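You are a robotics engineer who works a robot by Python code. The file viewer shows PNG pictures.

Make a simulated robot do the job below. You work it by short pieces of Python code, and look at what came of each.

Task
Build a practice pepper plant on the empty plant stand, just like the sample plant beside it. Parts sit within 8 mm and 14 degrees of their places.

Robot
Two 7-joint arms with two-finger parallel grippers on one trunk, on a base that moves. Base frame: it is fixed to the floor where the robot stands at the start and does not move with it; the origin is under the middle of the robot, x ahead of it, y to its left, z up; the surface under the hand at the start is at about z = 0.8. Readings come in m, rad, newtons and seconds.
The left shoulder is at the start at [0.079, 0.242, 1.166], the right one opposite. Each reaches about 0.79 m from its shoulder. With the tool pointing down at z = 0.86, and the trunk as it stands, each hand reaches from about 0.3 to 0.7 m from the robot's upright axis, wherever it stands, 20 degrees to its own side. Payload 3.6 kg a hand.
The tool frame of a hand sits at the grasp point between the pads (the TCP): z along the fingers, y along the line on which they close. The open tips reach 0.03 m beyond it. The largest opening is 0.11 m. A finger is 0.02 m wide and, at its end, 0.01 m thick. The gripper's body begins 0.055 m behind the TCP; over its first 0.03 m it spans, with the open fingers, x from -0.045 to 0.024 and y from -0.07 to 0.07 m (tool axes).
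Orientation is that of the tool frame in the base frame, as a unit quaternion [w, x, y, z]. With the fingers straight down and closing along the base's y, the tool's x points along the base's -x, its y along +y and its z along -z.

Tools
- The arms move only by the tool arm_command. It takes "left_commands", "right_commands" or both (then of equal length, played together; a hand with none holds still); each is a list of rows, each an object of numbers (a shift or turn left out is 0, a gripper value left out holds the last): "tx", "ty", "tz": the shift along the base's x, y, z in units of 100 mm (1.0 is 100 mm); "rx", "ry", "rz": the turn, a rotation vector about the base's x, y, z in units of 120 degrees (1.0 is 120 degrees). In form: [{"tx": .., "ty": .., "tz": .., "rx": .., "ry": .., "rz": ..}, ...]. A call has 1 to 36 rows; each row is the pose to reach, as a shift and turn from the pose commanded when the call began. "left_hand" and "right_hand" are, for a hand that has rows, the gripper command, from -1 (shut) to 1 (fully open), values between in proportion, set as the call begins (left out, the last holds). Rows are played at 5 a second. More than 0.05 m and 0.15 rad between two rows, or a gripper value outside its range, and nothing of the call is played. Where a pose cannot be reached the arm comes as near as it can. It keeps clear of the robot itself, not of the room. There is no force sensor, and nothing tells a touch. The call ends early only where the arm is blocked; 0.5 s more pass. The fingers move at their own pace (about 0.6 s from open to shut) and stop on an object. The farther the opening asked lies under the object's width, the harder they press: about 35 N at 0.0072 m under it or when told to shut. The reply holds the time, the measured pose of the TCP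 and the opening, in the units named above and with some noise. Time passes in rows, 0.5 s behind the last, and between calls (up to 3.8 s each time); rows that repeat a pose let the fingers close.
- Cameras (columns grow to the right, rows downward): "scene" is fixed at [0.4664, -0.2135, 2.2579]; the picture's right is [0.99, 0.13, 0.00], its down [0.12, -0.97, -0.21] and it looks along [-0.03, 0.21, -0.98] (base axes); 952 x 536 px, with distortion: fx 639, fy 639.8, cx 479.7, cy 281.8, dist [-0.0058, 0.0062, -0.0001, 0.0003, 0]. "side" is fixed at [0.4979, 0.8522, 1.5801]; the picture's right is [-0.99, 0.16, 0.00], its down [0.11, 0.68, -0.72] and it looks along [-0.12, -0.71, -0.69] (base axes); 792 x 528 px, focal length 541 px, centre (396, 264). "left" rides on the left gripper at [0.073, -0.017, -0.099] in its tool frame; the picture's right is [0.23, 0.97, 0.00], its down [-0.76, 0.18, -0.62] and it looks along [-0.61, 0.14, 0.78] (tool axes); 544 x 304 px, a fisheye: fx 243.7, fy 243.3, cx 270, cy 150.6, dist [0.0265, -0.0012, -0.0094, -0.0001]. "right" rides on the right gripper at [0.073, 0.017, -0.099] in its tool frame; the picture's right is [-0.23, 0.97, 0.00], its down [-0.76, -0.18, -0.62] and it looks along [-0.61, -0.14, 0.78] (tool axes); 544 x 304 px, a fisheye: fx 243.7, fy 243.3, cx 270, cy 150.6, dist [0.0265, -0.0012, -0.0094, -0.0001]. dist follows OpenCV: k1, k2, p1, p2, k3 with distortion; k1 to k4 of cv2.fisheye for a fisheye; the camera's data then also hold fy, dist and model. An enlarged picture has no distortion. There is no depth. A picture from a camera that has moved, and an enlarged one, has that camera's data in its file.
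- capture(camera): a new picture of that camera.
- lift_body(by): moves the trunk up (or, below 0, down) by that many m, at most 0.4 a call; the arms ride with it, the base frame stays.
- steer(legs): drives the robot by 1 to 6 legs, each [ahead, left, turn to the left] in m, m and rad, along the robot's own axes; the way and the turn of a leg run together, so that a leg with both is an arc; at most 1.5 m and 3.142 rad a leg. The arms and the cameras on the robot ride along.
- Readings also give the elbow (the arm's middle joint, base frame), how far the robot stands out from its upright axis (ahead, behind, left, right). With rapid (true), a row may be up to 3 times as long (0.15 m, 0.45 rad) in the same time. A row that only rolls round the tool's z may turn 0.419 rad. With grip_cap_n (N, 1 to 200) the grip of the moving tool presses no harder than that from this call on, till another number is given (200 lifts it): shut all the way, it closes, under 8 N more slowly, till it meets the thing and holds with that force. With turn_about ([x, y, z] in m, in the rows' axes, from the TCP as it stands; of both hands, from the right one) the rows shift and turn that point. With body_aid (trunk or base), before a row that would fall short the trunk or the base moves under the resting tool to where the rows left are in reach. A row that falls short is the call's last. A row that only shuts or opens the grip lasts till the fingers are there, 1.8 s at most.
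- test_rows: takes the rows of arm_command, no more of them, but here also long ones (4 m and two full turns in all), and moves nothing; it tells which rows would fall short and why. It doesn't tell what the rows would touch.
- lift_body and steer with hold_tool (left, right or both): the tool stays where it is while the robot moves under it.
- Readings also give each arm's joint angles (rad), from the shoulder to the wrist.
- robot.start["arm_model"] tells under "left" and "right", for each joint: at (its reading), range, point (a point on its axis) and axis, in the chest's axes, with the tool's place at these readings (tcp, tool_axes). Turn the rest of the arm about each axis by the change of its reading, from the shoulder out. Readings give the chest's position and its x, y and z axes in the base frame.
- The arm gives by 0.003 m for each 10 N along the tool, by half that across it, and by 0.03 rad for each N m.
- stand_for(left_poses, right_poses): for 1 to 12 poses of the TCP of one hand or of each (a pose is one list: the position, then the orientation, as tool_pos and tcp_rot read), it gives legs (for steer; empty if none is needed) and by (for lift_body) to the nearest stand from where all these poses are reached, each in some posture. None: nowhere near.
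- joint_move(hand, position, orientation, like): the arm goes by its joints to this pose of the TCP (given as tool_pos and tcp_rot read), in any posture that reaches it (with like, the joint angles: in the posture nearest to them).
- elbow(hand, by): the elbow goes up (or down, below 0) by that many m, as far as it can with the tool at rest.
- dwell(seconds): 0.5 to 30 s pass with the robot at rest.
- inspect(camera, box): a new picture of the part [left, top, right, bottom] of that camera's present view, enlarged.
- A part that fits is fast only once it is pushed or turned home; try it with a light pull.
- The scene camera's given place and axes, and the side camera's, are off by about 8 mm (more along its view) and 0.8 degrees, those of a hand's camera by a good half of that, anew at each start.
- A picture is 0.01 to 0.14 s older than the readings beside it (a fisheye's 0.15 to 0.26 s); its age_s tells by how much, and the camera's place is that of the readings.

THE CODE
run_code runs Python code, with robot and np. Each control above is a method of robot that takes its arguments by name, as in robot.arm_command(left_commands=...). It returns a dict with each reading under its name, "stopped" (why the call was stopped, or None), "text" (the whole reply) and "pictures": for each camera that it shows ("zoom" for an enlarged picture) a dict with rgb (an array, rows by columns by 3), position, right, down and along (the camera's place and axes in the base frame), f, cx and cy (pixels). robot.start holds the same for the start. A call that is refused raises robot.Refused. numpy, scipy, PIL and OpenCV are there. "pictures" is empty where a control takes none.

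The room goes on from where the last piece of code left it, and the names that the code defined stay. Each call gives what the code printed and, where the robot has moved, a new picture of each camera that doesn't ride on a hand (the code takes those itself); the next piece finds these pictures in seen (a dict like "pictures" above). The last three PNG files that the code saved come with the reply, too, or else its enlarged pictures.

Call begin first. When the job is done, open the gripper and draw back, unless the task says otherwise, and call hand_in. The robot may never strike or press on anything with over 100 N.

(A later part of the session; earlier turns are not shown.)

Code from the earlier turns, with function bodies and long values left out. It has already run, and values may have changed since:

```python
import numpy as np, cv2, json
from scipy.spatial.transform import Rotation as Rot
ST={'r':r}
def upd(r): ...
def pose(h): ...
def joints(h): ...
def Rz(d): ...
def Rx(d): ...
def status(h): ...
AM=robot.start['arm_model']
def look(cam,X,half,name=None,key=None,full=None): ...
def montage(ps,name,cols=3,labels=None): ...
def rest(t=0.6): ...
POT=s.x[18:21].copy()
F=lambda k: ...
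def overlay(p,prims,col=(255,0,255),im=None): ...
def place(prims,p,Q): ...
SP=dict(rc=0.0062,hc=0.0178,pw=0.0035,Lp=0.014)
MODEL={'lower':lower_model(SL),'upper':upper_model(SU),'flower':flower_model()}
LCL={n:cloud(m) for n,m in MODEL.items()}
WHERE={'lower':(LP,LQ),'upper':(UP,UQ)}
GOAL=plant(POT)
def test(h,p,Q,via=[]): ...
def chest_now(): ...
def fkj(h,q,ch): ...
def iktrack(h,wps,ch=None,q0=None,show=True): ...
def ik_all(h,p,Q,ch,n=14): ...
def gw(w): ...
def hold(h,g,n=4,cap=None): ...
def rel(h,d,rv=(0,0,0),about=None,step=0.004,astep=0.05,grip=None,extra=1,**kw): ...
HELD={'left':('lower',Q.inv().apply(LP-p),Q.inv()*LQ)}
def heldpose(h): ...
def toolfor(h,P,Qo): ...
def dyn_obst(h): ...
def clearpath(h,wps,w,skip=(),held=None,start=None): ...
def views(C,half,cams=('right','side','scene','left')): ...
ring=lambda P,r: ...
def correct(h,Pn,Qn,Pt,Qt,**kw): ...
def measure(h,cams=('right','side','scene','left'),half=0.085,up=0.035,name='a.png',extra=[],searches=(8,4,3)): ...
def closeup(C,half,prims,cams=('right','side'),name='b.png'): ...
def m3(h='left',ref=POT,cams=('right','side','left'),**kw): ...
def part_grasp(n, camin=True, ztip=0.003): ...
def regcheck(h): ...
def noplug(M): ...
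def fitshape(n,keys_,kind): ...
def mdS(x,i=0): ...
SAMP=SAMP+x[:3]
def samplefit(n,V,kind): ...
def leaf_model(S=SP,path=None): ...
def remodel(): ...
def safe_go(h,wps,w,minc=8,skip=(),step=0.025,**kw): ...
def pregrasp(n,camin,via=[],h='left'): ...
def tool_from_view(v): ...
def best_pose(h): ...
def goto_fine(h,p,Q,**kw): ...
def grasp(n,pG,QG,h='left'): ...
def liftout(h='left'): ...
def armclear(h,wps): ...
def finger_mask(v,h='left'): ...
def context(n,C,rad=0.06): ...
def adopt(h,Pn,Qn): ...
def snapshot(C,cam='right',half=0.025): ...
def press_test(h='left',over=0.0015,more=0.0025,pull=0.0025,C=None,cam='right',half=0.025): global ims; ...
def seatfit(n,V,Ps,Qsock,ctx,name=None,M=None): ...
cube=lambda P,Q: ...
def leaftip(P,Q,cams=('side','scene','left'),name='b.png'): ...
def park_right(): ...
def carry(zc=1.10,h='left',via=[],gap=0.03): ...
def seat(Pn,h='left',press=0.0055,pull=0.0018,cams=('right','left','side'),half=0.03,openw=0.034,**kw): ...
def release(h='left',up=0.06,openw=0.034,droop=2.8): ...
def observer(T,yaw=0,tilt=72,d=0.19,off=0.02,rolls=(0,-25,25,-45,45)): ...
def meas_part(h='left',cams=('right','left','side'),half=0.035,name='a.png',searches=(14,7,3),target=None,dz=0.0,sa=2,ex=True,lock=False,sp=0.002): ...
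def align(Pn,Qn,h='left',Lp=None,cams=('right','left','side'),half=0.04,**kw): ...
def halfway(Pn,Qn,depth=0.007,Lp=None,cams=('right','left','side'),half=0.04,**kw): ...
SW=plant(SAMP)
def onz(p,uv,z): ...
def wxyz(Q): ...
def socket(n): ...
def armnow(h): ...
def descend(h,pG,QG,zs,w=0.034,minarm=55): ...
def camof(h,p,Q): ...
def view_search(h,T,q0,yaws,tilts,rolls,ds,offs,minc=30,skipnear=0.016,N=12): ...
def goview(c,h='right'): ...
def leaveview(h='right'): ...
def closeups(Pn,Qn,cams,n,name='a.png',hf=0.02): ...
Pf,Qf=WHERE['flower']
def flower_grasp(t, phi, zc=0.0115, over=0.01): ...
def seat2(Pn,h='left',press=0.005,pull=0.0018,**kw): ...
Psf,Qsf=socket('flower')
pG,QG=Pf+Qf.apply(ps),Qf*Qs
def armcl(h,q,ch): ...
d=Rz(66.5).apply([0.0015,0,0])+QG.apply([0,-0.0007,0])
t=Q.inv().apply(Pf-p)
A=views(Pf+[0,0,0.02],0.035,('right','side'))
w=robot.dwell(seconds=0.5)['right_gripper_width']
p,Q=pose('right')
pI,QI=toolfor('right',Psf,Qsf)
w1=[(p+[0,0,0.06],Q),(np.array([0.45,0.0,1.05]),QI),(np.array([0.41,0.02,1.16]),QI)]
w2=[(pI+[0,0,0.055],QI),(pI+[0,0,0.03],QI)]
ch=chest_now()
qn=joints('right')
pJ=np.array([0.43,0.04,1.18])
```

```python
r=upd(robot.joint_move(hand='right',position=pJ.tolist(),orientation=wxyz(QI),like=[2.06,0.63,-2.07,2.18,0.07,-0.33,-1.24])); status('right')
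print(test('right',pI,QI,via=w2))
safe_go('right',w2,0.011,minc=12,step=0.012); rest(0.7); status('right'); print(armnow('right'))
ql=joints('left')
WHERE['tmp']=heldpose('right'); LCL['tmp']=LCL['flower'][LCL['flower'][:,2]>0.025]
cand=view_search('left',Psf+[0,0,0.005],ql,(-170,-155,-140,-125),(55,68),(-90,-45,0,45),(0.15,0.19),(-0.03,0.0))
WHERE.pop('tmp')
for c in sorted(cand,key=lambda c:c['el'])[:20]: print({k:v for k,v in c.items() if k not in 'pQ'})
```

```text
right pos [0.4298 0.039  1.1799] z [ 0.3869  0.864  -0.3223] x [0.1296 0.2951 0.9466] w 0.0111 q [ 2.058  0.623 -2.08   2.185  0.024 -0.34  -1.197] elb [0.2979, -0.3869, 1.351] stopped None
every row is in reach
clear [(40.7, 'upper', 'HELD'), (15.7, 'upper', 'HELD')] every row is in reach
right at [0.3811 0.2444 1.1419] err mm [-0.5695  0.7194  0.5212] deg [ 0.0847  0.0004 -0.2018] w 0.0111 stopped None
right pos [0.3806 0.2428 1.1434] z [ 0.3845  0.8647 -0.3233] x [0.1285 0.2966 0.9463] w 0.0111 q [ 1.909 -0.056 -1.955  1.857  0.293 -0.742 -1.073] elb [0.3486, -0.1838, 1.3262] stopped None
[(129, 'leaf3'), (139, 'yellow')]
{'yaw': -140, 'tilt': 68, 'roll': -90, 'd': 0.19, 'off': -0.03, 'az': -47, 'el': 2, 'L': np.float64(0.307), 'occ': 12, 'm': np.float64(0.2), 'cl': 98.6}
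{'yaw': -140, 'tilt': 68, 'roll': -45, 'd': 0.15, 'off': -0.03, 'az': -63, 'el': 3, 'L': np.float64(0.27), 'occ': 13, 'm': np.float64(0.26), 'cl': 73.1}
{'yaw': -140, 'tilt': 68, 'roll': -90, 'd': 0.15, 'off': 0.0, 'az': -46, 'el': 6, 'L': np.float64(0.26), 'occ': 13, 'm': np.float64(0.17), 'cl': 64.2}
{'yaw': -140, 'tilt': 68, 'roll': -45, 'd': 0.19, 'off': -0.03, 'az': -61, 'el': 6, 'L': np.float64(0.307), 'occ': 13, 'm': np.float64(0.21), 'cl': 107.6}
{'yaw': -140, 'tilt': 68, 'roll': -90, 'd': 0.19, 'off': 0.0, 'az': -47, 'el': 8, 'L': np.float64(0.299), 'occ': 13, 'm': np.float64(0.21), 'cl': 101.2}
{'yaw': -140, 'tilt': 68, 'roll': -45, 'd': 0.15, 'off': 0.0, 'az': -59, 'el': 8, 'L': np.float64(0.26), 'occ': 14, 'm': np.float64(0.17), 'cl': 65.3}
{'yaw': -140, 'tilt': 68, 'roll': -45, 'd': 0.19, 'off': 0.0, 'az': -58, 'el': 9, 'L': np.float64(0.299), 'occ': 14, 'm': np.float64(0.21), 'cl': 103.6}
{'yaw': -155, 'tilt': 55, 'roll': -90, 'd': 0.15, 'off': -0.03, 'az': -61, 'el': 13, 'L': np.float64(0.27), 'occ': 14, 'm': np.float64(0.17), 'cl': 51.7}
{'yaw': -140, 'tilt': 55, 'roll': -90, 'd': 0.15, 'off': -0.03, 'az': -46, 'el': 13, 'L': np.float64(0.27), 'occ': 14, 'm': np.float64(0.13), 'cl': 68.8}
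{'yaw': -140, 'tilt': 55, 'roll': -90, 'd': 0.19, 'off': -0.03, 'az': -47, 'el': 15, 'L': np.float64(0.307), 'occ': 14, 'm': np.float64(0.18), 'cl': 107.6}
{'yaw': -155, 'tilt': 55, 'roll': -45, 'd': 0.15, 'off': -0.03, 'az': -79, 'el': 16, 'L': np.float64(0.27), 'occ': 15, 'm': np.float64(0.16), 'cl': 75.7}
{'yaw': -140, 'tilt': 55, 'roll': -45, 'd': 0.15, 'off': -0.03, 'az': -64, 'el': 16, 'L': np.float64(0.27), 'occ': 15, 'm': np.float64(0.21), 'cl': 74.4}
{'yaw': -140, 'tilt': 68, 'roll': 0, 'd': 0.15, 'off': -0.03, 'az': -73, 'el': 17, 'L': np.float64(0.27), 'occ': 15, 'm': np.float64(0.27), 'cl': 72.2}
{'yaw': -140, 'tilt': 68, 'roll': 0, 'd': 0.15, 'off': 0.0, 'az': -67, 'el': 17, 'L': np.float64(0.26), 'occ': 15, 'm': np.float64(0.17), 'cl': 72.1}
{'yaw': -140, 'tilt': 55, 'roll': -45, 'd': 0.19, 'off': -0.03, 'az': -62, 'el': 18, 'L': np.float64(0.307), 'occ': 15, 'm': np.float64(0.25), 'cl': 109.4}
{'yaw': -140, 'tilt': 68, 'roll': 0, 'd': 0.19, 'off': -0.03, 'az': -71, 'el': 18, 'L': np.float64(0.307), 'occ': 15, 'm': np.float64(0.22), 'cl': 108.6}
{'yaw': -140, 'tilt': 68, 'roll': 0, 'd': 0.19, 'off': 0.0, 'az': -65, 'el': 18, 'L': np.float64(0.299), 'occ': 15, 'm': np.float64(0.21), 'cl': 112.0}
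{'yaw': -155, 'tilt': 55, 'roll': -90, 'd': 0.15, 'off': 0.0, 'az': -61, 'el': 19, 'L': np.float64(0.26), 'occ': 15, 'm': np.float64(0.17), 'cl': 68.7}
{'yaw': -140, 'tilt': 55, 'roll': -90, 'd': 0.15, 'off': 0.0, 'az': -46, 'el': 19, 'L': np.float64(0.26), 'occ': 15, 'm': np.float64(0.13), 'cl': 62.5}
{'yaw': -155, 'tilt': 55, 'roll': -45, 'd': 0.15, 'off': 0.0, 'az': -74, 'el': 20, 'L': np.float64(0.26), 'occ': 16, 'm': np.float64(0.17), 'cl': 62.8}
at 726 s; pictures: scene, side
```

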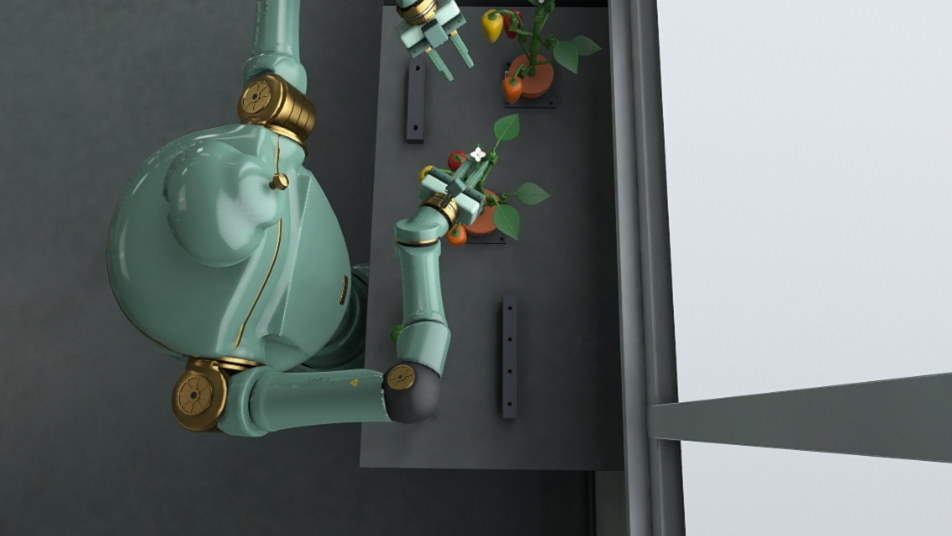

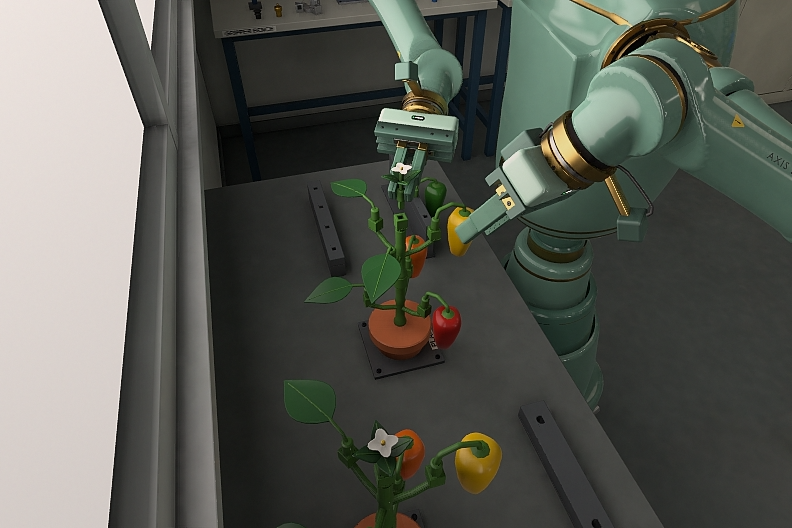

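```python
c=[c for c in cand if (c['yaw'],c['tilt'],c['roll'],c['d'],c['off'])==(-140,55,-90,0.19,-0.03)][0]
wl=[(c['p']+[-0.01,0.02,0.0],c['Q']),(c['p'],c['Q'])]; iktrack('left',wl); print(armclear('left',wl))
safe_go('left',wl,0.11,minc=30,step=0.02,grip=1.0); rest(0.9); status('left')
CM=('left','right','side')
Pn,Qn=meas_part('right',cams=CM,half=0.05,sa=0.7,searches=(16,8,5,3),sp=0.0015)
```

```text
q [ 2.08  2.2  -1.66  2.28  2.63 -1.44 -0.38] err 0.0 margin 0.23 elbow [-0.1   0.53  1.19]
   q [ 2.05  2.16 -1.66  2.33  2.57 -1.34 -0.36] err 0.0 margin 0.18 elbow [-0.1   0.53  1.2 ]
[(230, 0.23, [-0.1, 0.53, 1.19]), (230, 0.18, [-0.1, 0.53, 1.2])]
clear [(124.3, 'leaf2', 'tip+'), (107.6, 'leaf2', 'tip+')] every row is in reach
left at [0.2761 0.393  1.1778] err mm [-1.9642  0.1258 -1.2013] deg [0.06   0.2027 0.1006] w 0.1099 stopped None
left pos [0.2765 0.3932 1.1774] z [ 0.5256 -0.626  -0.5761] x [-0.3724  0.4396 -0.8174] w 0.1099 q [ 2.122  2.183 -1.707  2.342  2.557 -1.391 -0.316] elb [-0.096, 0.5296, 1.185] stopped None
fit: [(198, 0.49), (28, 0.15), (404, 0.6)] shifts mm []
  seat off (socket axes) mm [-0.07  0.17 30.51] tip [-0.16  0.15 16.21] deg [-0.07  0.35  1.  ] | vs hand [ 1.1  0.6 -0.5] shifts [-0.7  0.3 -0.5 -0.9 -0.1 -0.1 -0.   0.3  0. ]
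at 728 s; pictures: scene, side, a.png
```

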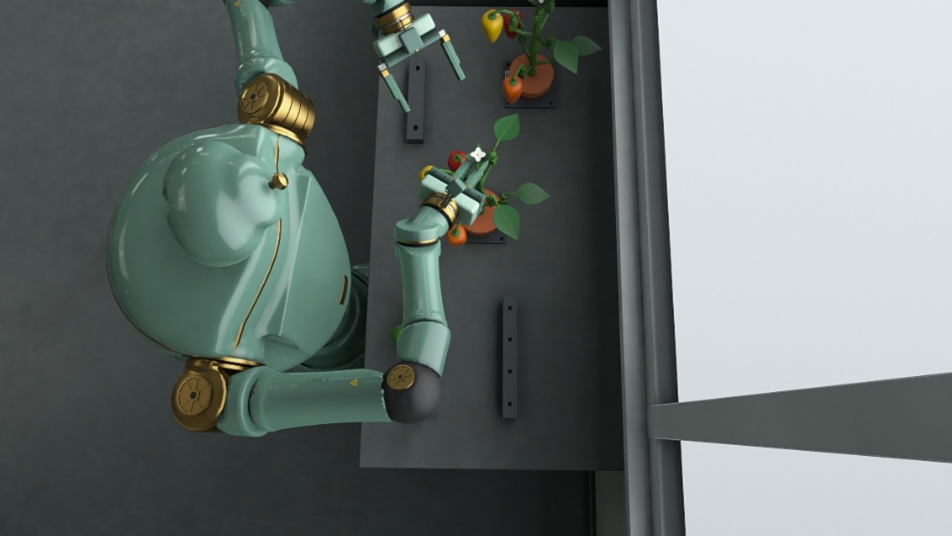

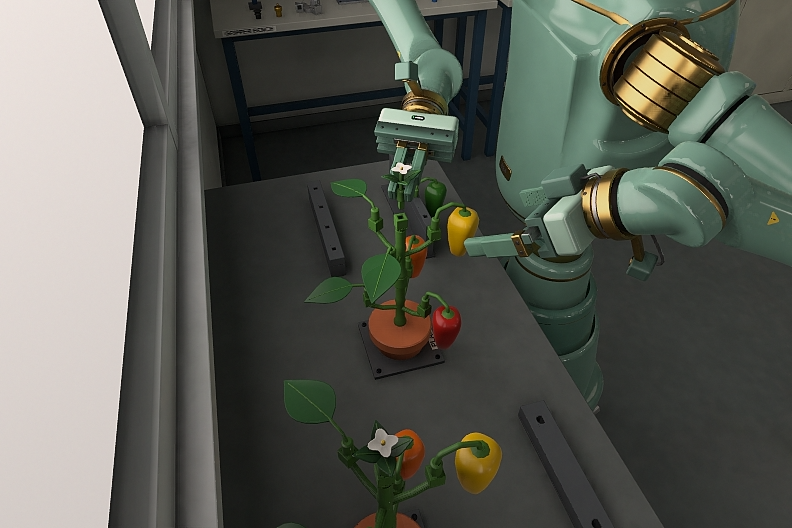

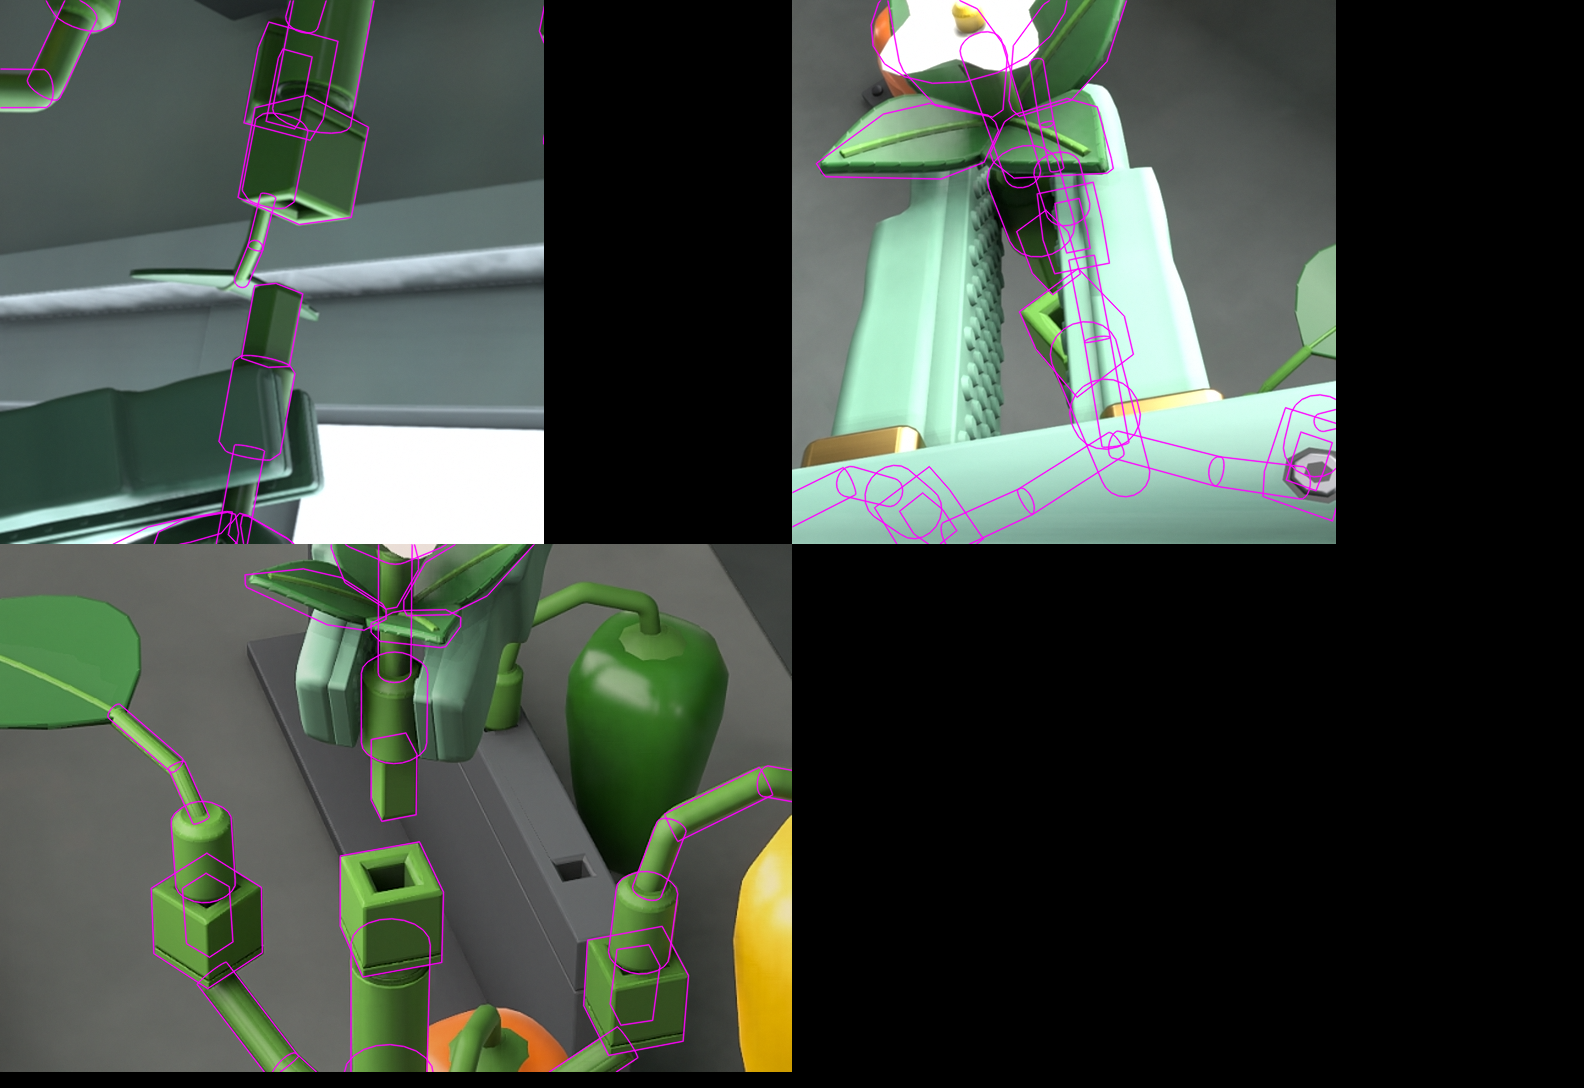

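```python
adopt('right',Pn,Qn); Ps,Qsock=Psf,Qsf
correct('right',Pn,Qn,Ps+[0,0,SP['Lp']+0.0035],Qsock*Rz(0.5),step=0.002); rest(0.7)
MK=dict(cams=CM,half=0.045,sa=0.3,searches=(16,8,5,3),sp=0.001,name=None)
for it in range(4):
    Pn,Qn=meas_part('right',**MK); e=Ps-(Pn+Qn.apply([0,0,-SP['Lp']])); print('e',np.round(e*1000,2))
    if np.hypot(*e[:2])<0.0007 or it==3: break
    rel('right',[e[0]*0.8,e[1]*0.8,0]); rest(0.7)
x=ST['x']; ims=[]
for i,c_ in ((0,'left'),(2,'side')):
    v=F(look(c_,Ps+[0,0,0.008],0.02)); sh=x[6+3*i:9+3*i]
    ims.append(overlay(v,[(a+sh,w) for a,w in place(MODEL['flower'][:2],Pn,Qn)+place(MODEL['upper'][5:6],*WHERE['upper'])]))
montage(ims,'a.png',2)
```

```text
in hand mm [-15.   -0.   25.1]
right moved mm [  1.4   0.9 -15.4] of [ -0.   -0.3 -12.8] turn [-0.1 -0.6 -0.2] at [0.382  0.2437 1.1281] w 0.0111 None
fit: [(192, 0.53), (26, 0.46), (400, 0.61)] shifts mm []
  seat off (socket axes) mm [ 0.91  0.39 17.66] tip [0.95 0.38 3.36] deg [-0.04 -0.16  0.99] | vs hand [ 0.2 -0.8  0.3] shifts [-0.5 -0.  -1.2 -0.3  0.7  0.2 -0.1  0.2 -0.2]
e [-0.89 -0.49 -3.36]
right moved mm [0.3 0.  1.3] of [-0.7 -0.4  0. ] turn [-0.  -0.  -0.2] at [0.3821 0.2438 1.1295] w 0.0111 None
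fit: [(183, 0.49), (27, 0.44), (399, 0.61)] shifts mm []
  seat off (socket axes) mm [ 0.31  0.64 18.16] tip [0.35 0.61 3.86] deg [-0.13 -0.15  0.98] | vs hand [-0.  -2.  -0.1] shifts [-0.6  0.1 -1.2  0.1  1.7  0.8 -0.1  0.2 -0.2]
e [-0.26 -0.66 -3.86]
right moved mm [-1.3 -1.1 -0.1] of [-0.2 -0.5  0. ] turn [0. 0. 0.] at [0.3808 0.2428 1.1293] w 0.0111 None
fit: [(174, 0.54), (28, 0.41), (396, 0.6)] shifts mm []
  seat off (socket axes) mm [-0.3  -0.13 17.44] tip [-0.26 -0.14  3.14] deg [-0.01 -0.16  1.  ] | vs hand [ 0.8 -1.9  0.4] shifts [-0.6  0.1 -0.9 -0.8  1.1  0.6 -0.1  0.2 -0.2]
e [ 0.26  0.15 -3.14]
at 733 s; pictures: scene, side, a.png
```

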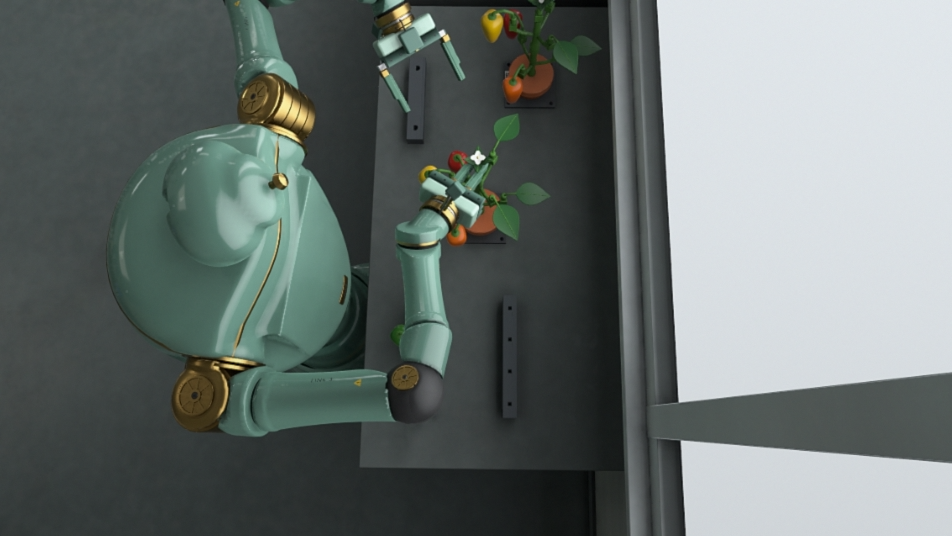

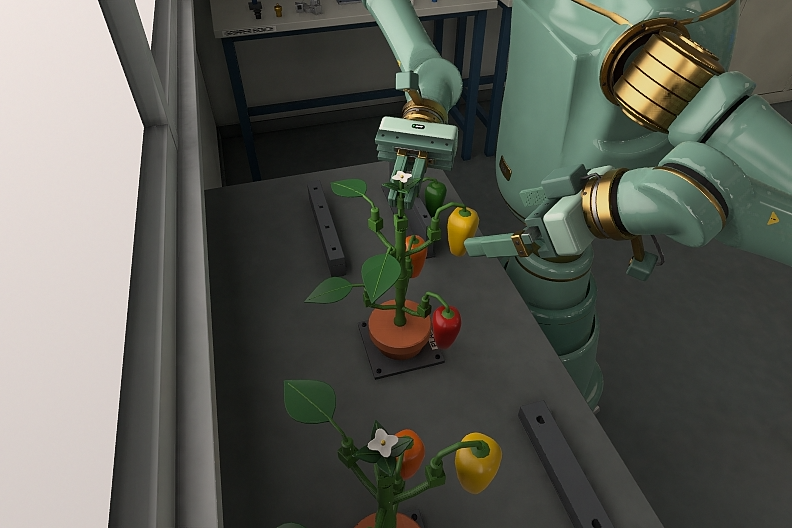

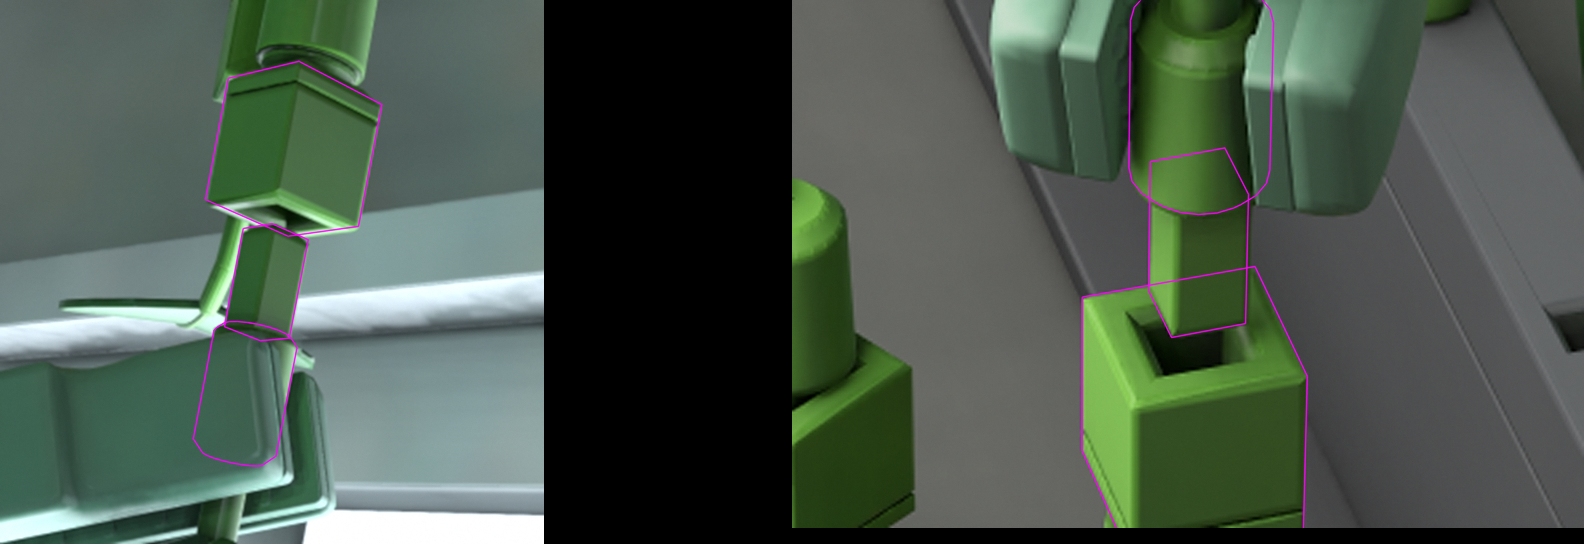

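```python
rel('right',[e[0]*0.5,e[1]*0.5,e[2]-0.007],step=0.0015); rest(0.7)
Pn,Qn=meas_part('right',**MK); A=[look(c_,Ps+[0,0,0.008],0.02) for c_ in ('left','side')]
e=Ps-Pn; print(e*1000); B=[]
if np.hypot(*e[:2])<0.001 and abs(e[2]+0.0073)<0.002:
    rel('right',[0,0,e[2]],step=0.0015); rest(0.6); Pn,Qn=meas_part('right',**MK); B=[look(c_,Ps+[0,0,0.008],0.02) for c_ in ('left','side')]
montage(A+B,'a.png',2)
```

```text
right moved mm [  1.    0.9 -11.5] of [  0.1   0.1 -10.1] turn [ 0.1  0.  -0.1] at [0.3819 0.2437 1.1178] w 0.0111 None
fit: [(162, 0.52), (26, 0.48), (415, 0.58)] shifts mm []
  seat off (socket axes) mm [ 0.25 -0.    6.9 ] tip [ 0.3  -0.02 -7.4 ] deg [-0.08 -0.21  0.87] | vs hand [ 0.  -1.8  0.5] shifts [-1.   0.6 -0.7  0.1  1.1  0.3 -0.1  0.2 -0.3]
[-0.2087 -0.0537 -6.9058]
right moved mm [-1.2  1.3 -6. ] of [ 0.   0.  -6.9] turn [-0.   0.1 -0.1] at [0.3807 0.245  1.1117] w 0.0111 None
fit: [(153, 0.46), (39, 0.38), (419, 0.53)] shifts mm []
  seat off (socket axes) mm [ 0.03 -0.24 -0.16] tip [  0.07  -0.27 -14.46] deg [-0.15 -0.16  0.82] | vs hand [ 0.5 -2.1 -0.4] shifts [-1.1  0.5 -0.7 -0.4  0.9  0.8 -0.2  0.3 -0.2]
at 738 s; pictures: scene, side, a.png
```

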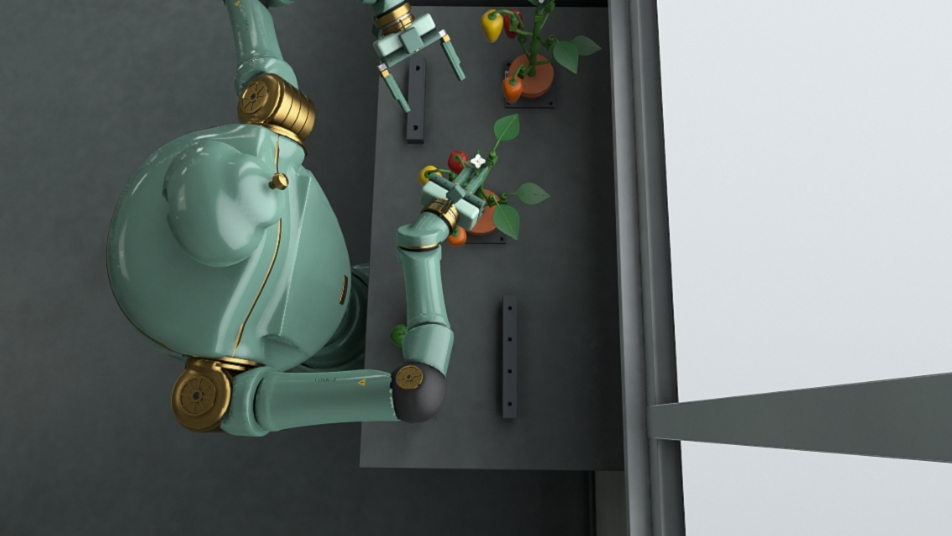

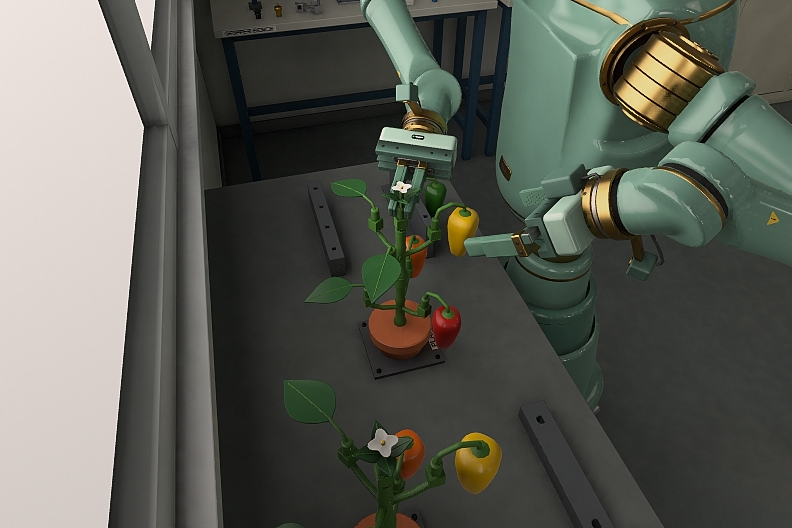

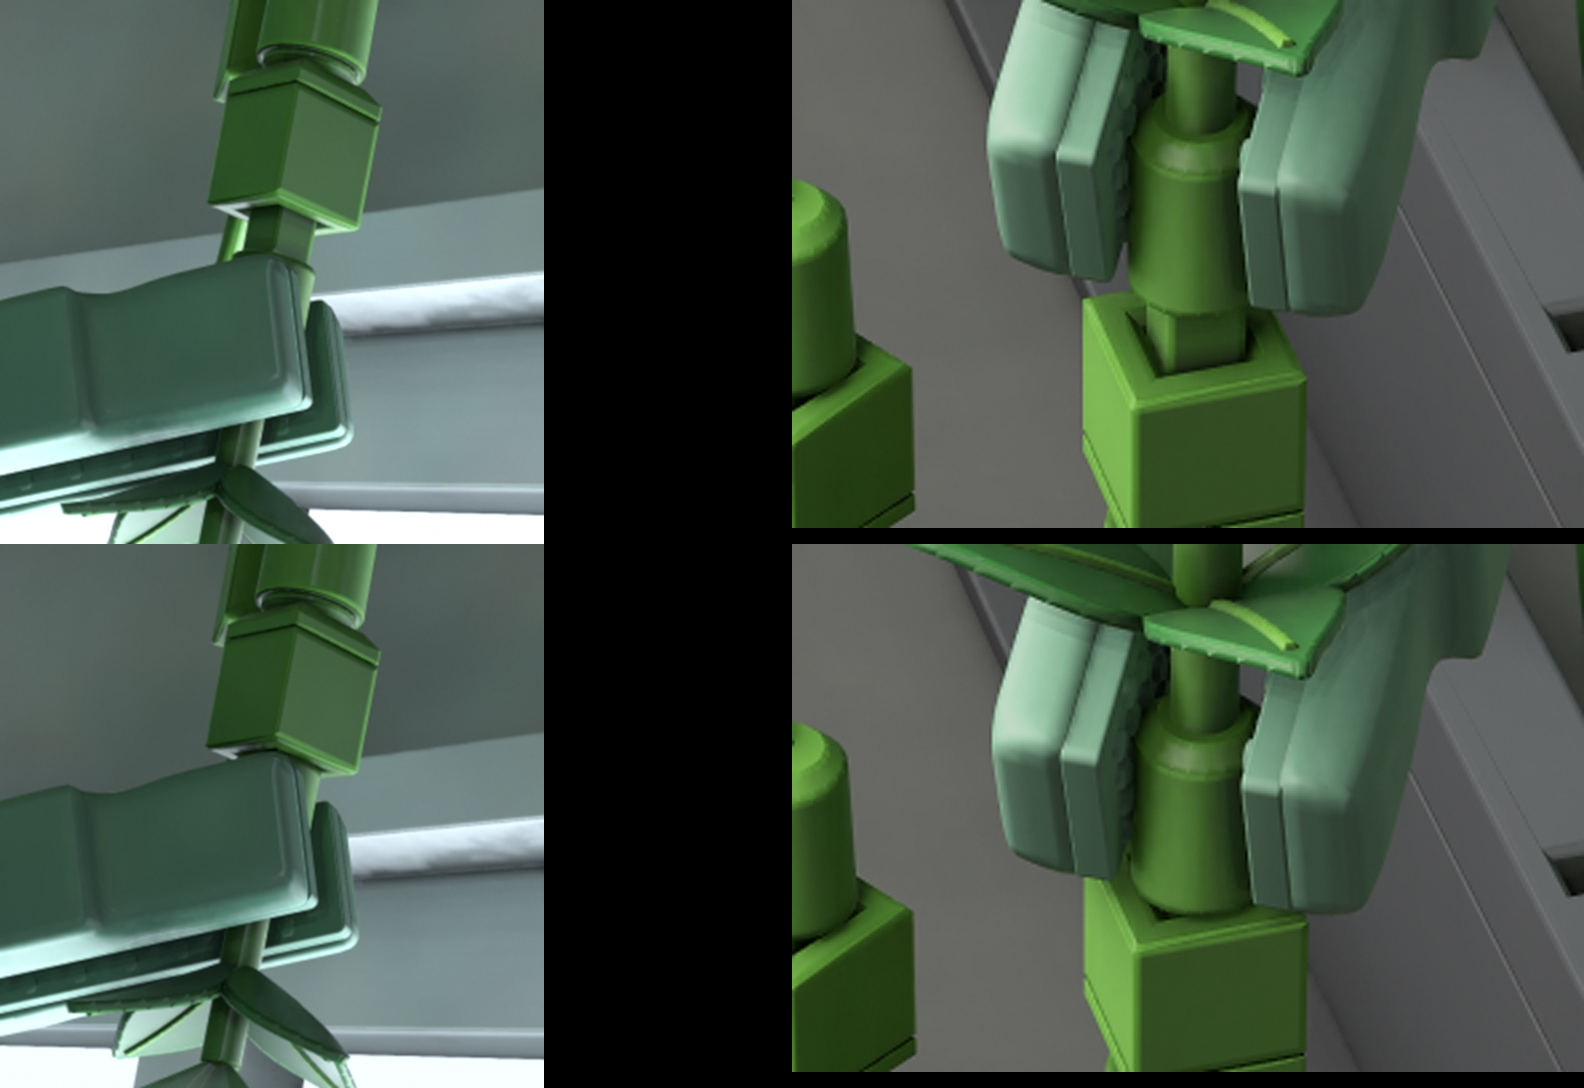

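```python
rel('right',[0,0,-0.003],step=0.001,extra=2); rest(0.5); Pa,Qa=meas_part('right',**MK); A=[look(c_,Ps+[0,0,0.008],0.02) for c_ in ('left','side')]
rel('right',[0,0,0.003+0.0013],step=0.001); rest(0.5); Pb,Qb=meas_part('right',**MK); B=[look(c_,Ps+[0,0,0.008],0.02) for c_ in ('left','side')]
print('rise mm',(Pb[2]-Pa[2])*1000)
rel('right',[0,0,-0.0013-0.003],step=0.001,extra=2); rel('right',[0,0,0.0025],step=0.001)
montage(A+B,'a.png',2,labels=['pressed','pressed','pulled','pulled'])
```

```text
right moved mm [ 0.2  0.  -0.5] of [ 0.  0. -3.] turn [ 0.2 -0.1  0.1] at [0.3809 0.245  1.1112] w 0.0111 None
fit: [(156, 0.57), (39, 0.39), (417, 0.53)] shifts mm []
  seat off (socket axes) mm [ 0.07 -0.13  0.42] tip [  0.14  -0.08 -13.88] deg [ 0.2  -0.29  0.91] | vs hand [-0.1 -2.2  0.9] shifts [-0.8  0.5 -0.6  0.   1.3  0.4 -0.1  0.3 -0.2]
right moved mm [ 0.2 -2.4  2.4] of [0.  0.  4.3] turn [-0.3  0.2 -0. ] at [0.3811 0.2426 1.1136] w 0.0111 None
fit: [(159, 0.59), (36, 0.46), (412, 0.55)] shifts mm []
  seat off (socket axes) mm [-0.01 -1.54  1.34] tip [  0.02  -1.53 -12.96] deg [ 0.05 -0.12  0.91] | vs hand [ 0.1 -3.  -0.7] shifts [-0.9  0.4 -0.6 -0.5  0.6  0.8 -0.1  0.3 -0.2]
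rise mm 0.9203357296685422
right moved mm [-0.5 -0.1 -2.9] of [ 0.   0.  -4.3] turn [ 0.6 -0.3  0.1] at [0.3806 0.2425 1.1107] w 0.0111 None
right moved mm [-0.1  0.1  0.1] of [0.  0.  2.5] turn [-0.4  0.2 -0. ] at [0.3805 0.2426 1.1108] w 0.0111 None
at 744 s; pictures: scene, side, a.png
```

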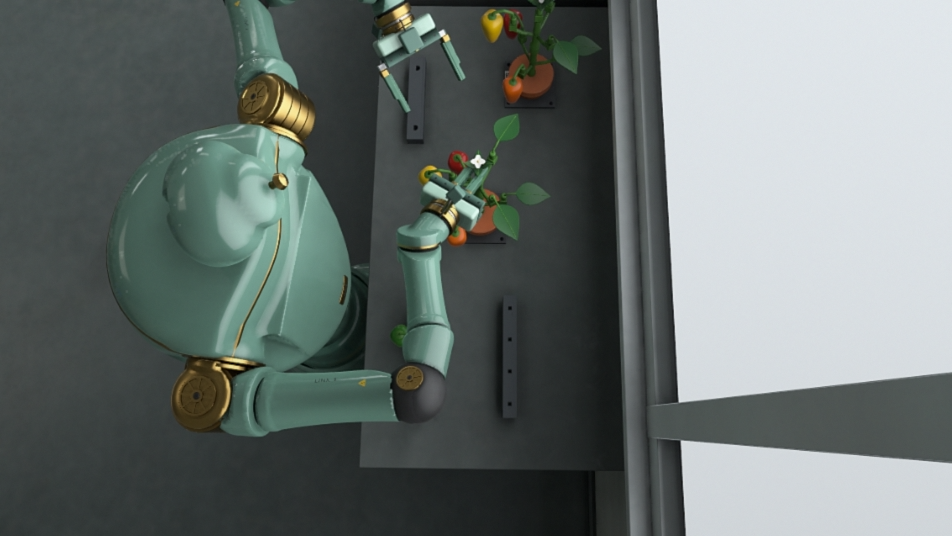

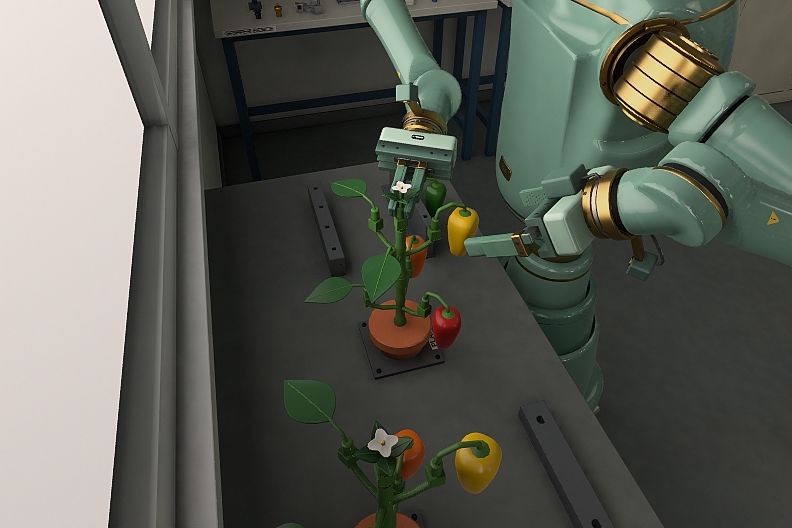

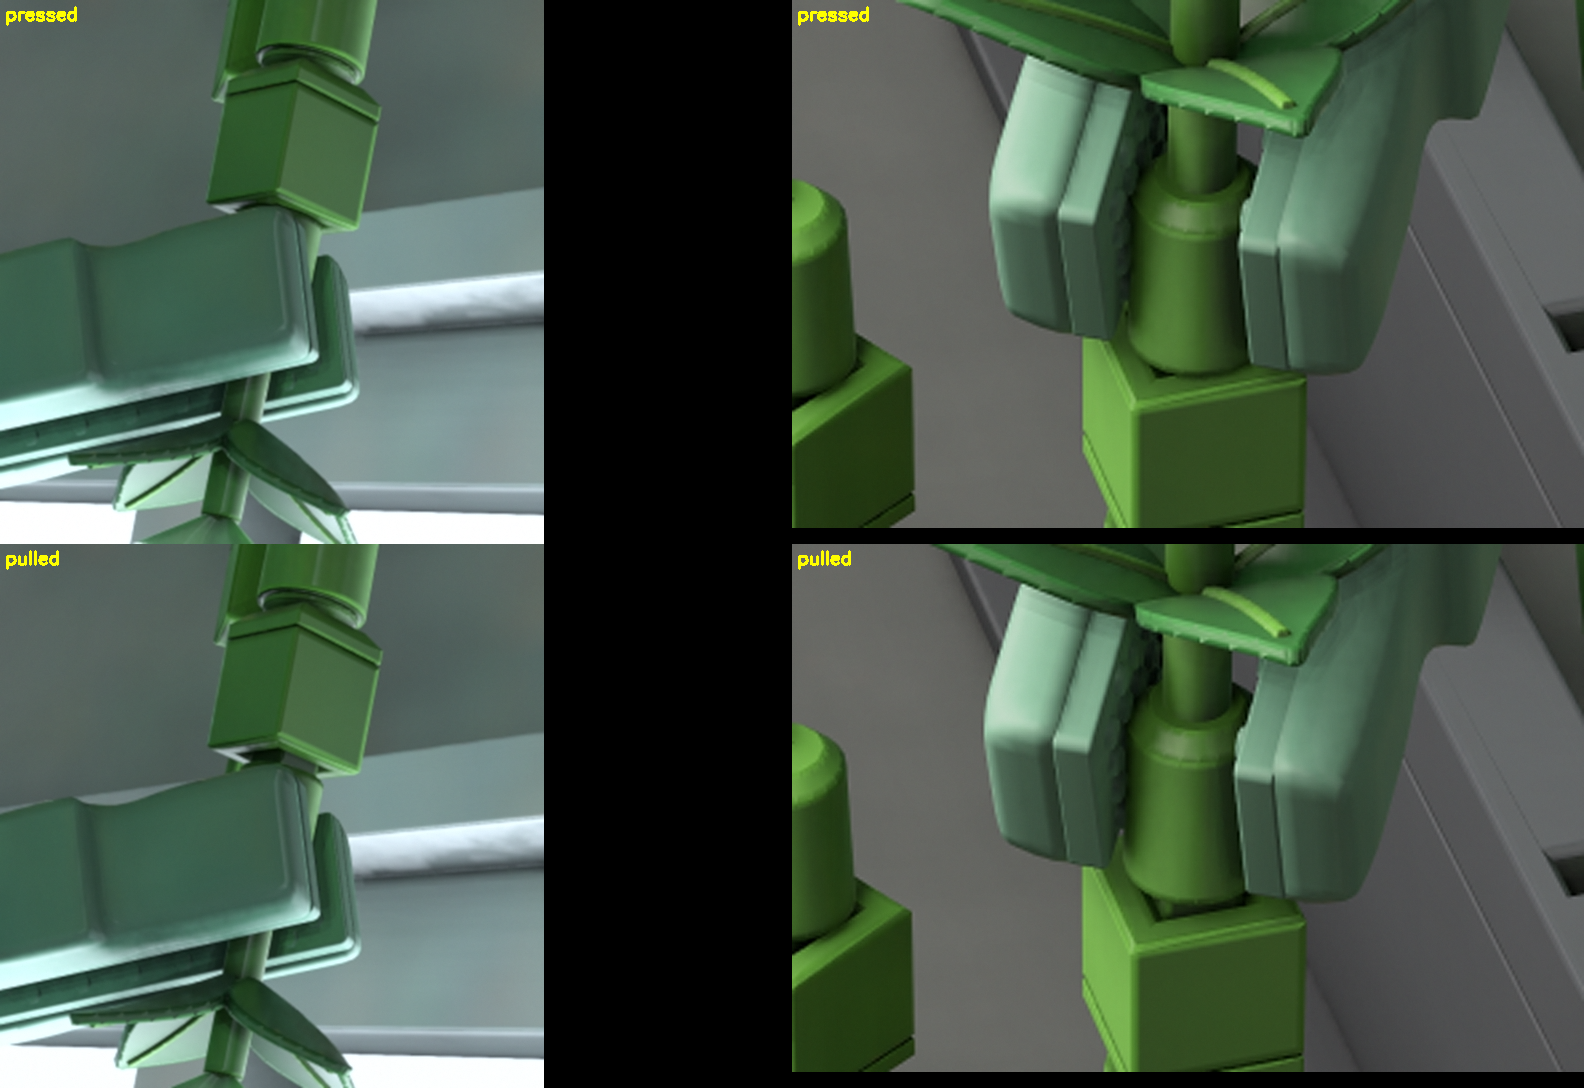

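```python
hold('right',gw(0.028),4); HELD['right']=None; WHERE['flower']=(Psf,Qsf)
p,Q=pose('right'); d=-Q.apply([0,0,0.055]); d[2]-=0.003
print(clearpath('right',[(p+d*s,Q) for s in (0.25,0.5,0.75,1)],0.028))
rel('right',d,step=0.003); rest(0.8); print(armnow('right'))
V=views(Psf+[0,0,0.02],0.045,('left','side','right'))
Pn,Qn=seatfit('flower',V,Psf,Qsf,context('flower',Psf),'a.png')
```

```text
right width 0.0281 pos [0.3798, 0.243, 1.1124] None
[(4.6, 'flower', 'fin+'), (6.4, 'flower', 'tip+'), (7.8, 'flower', 'tip+'), (11.6, 'flower', 'tip+')]
right moved mm [-21.1 -46.9  13.4] of [-21.4 -47.5  14.6] turn [0. 0. 0.] at [0.3587 0.1961 1.1258] w 0.0281 None
[(156, 'leaf3'), (168, 'yellow')]
fit: [(123, 0.49), (317, 0.59), (117, 0.36)] shifts mm []
flower seat off mm [-0.39 -0.74 -0.61] deg [-0.9   1.06 -0.75] shifts [-0.3 -0.1 -0.9 -0.1  0.2 -0.2 -0.5 -0.4  2.4]
at 750 s; pictures: scene, side, a.png
```

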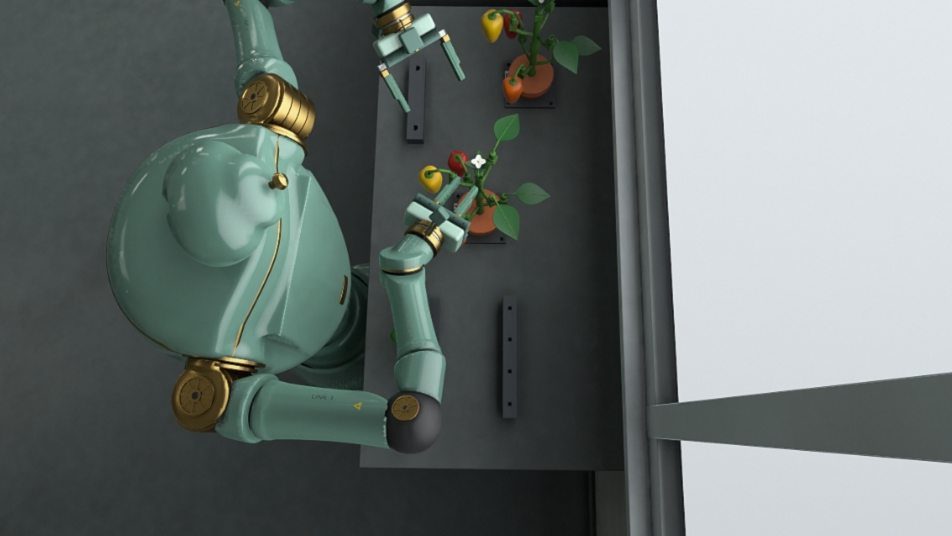

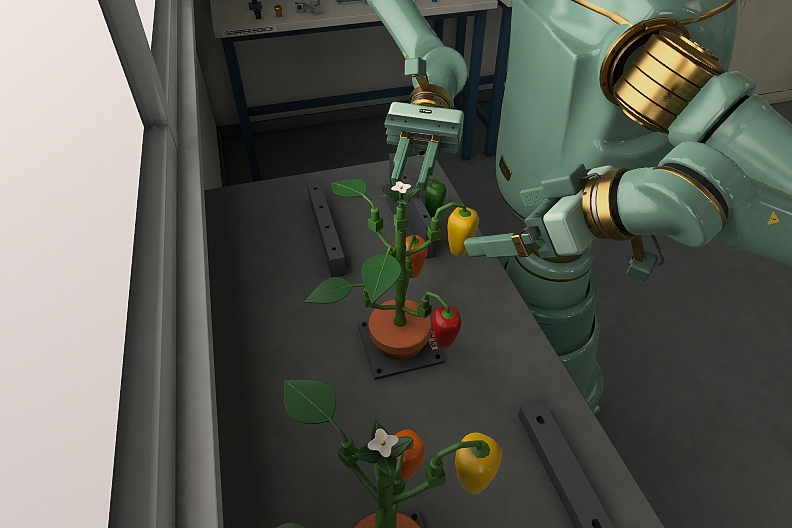

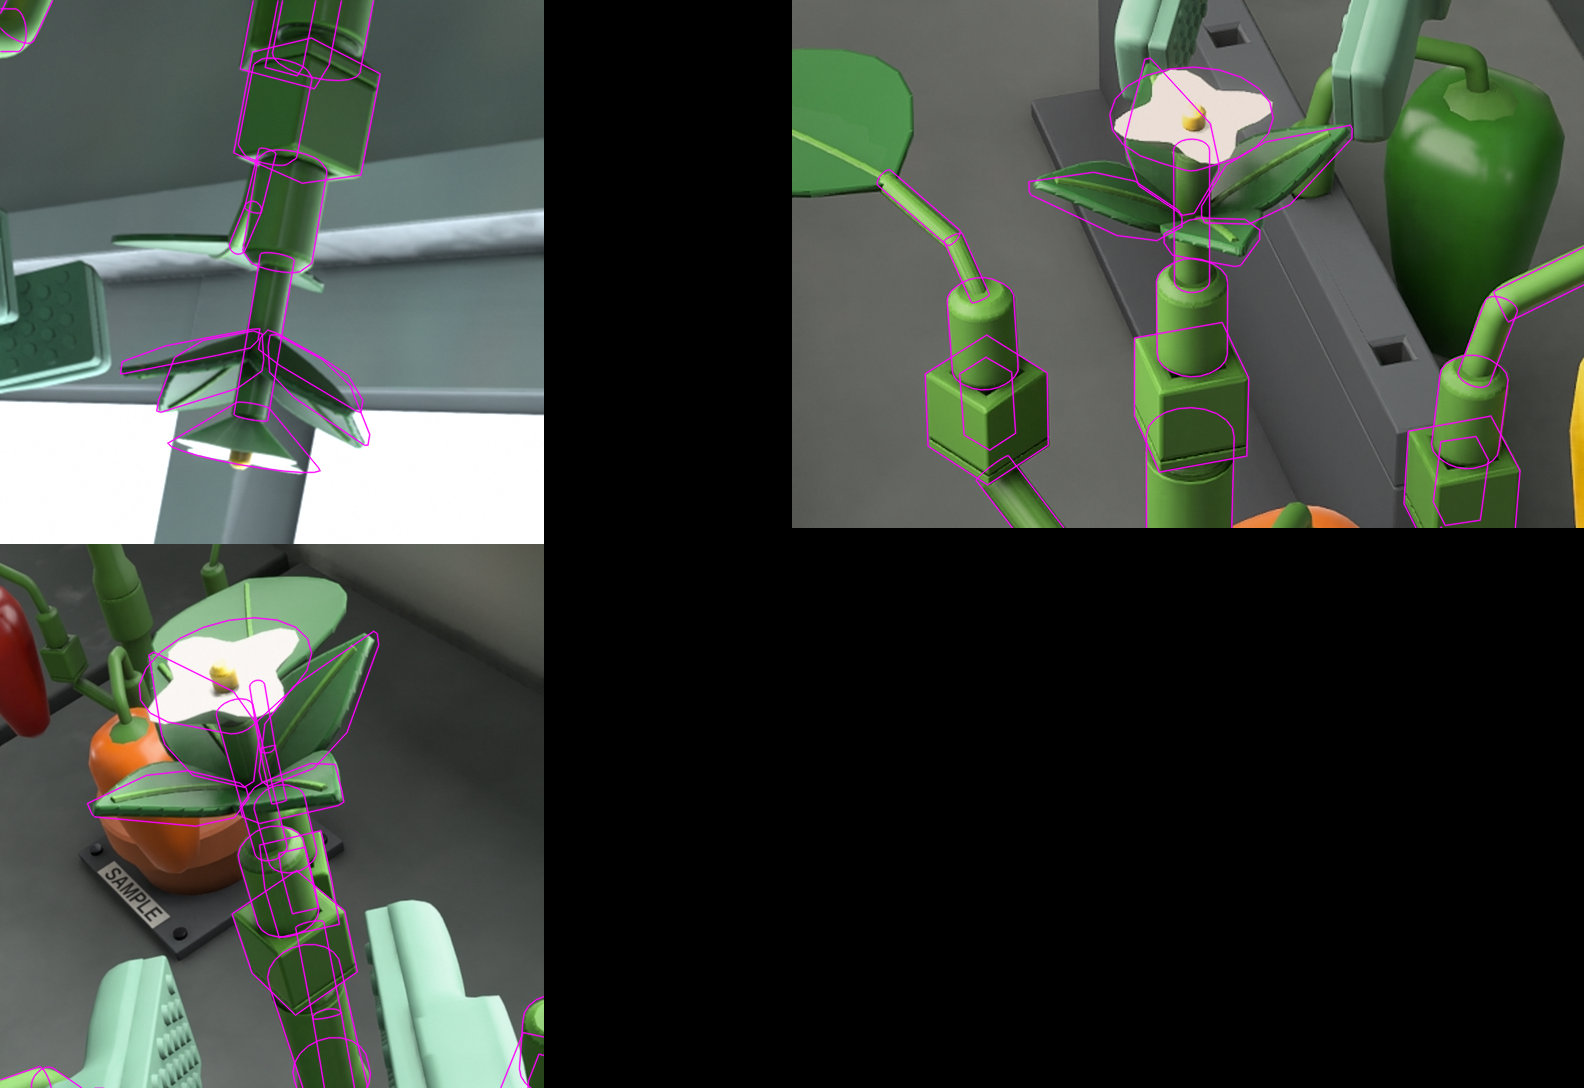

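```python
p,Q=pose('right')
wr=[(p+[-0.008,-0.025,0.04],Q),(np.array([0.40,0.06,1.20]),Q),(np.array([0.44,-0.08,1.20]),Q)]
iktrack('right',wr)
safe_go('right',wr,0.028,minc=9,step=0.015); hold('right',1.0,4); rest(0.8); status('right')
print({k:(np.round(v[0],4),np.round(v[1].as_euler('ZYX',degrees=True),1)) for k,v in GOAL.items()})
print({k:(np.round(v[0],4),np.round(v[1].as_euler('ZYX',degrees=True),1)) for k,v in SW.items()})
print(POT,SAMP)
```

```text
q [ 1.81  0.21 -1.81  2.18  0.44 -0.89 -1.31] err 0.0 margin 0.34 elbow [ 0.35 -0.26  1.3 ]
   q [ 1.88  0.64 -1.8   2.27  0.57 -0.53 -1.68] err 0.0 margin 0.24 elbow [ 0.31 -0.39  1.31]
   q [ 2.26  0.98 -2.28  2.21  0.37  0.07 -1.85] err 0.0 margin 0.28 elbow [ 0.21 -0.47  1.35]
clear [(21.7, 'flower', 'tip+'), (58.2, 'flower', 'tip+'), (125.5, 'leaf3', 'tip-')] every row is in reach
right at [ 0.442  -0.0811  1.1993] err mm [ 2.  -1.1 -0.7] deg [-0.1918 -0.0457 -0.1635] w 0.0281 stopped None
right width 0.1097 pos [0.4419, -0.0805, 1.1998] None
right pos [ 0.4419 -0.0805  1.1998] z [ 0.3883  0.8639 -0.3207] x [0.1219 0.2968 0.9471] w 0.1097 q [ 2.231  0.995 -2.239  2.208 -0.061  0.066 -1.429] elb [0.2154, -0.48, 1.3481] stopped None
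{'lower': (array([0.3893, 0.2598, 0.8609]), array([6.5, 0. , 0. ])), 'upper': (array([0.3893, 0.2598, 0.9751]), array([-173.5,    0. ,    0. ])), 'flower': (array([0.3893, 0.2598, 1.0893]), array([6.5, 0. , 0. ])), 'leaf1': (array([0.4409, 0.2657, 0.9421]), array([6.5, 0. , 0. ])), 'red': (array([0.3585, 0.3016, 0.9421]), array([126.5,   0. ,   0. ])), 'orange': (array([0.3686, 0.2122, 0.9421]), array([-113.5,    0. ,    0. ])), 'yellow': (array([0.3378, 0.254 , 1.0563]), array([-173.5,    0. ,    0. ])), 'leaf2': (array([0.41  , 0.3074, 1.0563]), array([66.5,  0. ,  0. ])), 'leaf3': (array([0.4202, 0.2181, 1.0563]), array([-53.5,   0. ,   0. ]))}
{'lower': (array([0.469 , 0.6208, 0.8609]), array([6.5, 0. , 0. ])), 'upper': (array([0.469 , 0.6208, 0.9751]), array([-173.5,    0. ,    0. ])), 'flower': (array([0.469 , 0.6208, 1.0893]), array([6.5, 0. , 0. ])), 'leaf1': (array([0.5206, 0.6266, 0.9421]), array([6.5, 0. , 0. ])), 'red': (array([0.4381, 0.6625, 0.9421]), array([126.5,   0. ,   0. ])), 'orange': (array([0.4483, 0.5732, 0.9421]), array([-113.5,    0. ,    0. ])), 'yellow': (array([0.4174, 0.6149, 1.0563]), array([-173.5,    0. ,    0. ])), 'leaf2': (array([0.4897, 0.6684, 1.0563]), array([66.5,  0. ,  0. ])), 'leaf3': (array([0.4999, 0.5791, 1.0563]), array([-53.5,   0. ,   0. ]))}
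[0.3893 0.2598 0.8609] [0.469  0.6208 0.8609]
at 757 s; pictures: scene, side
```

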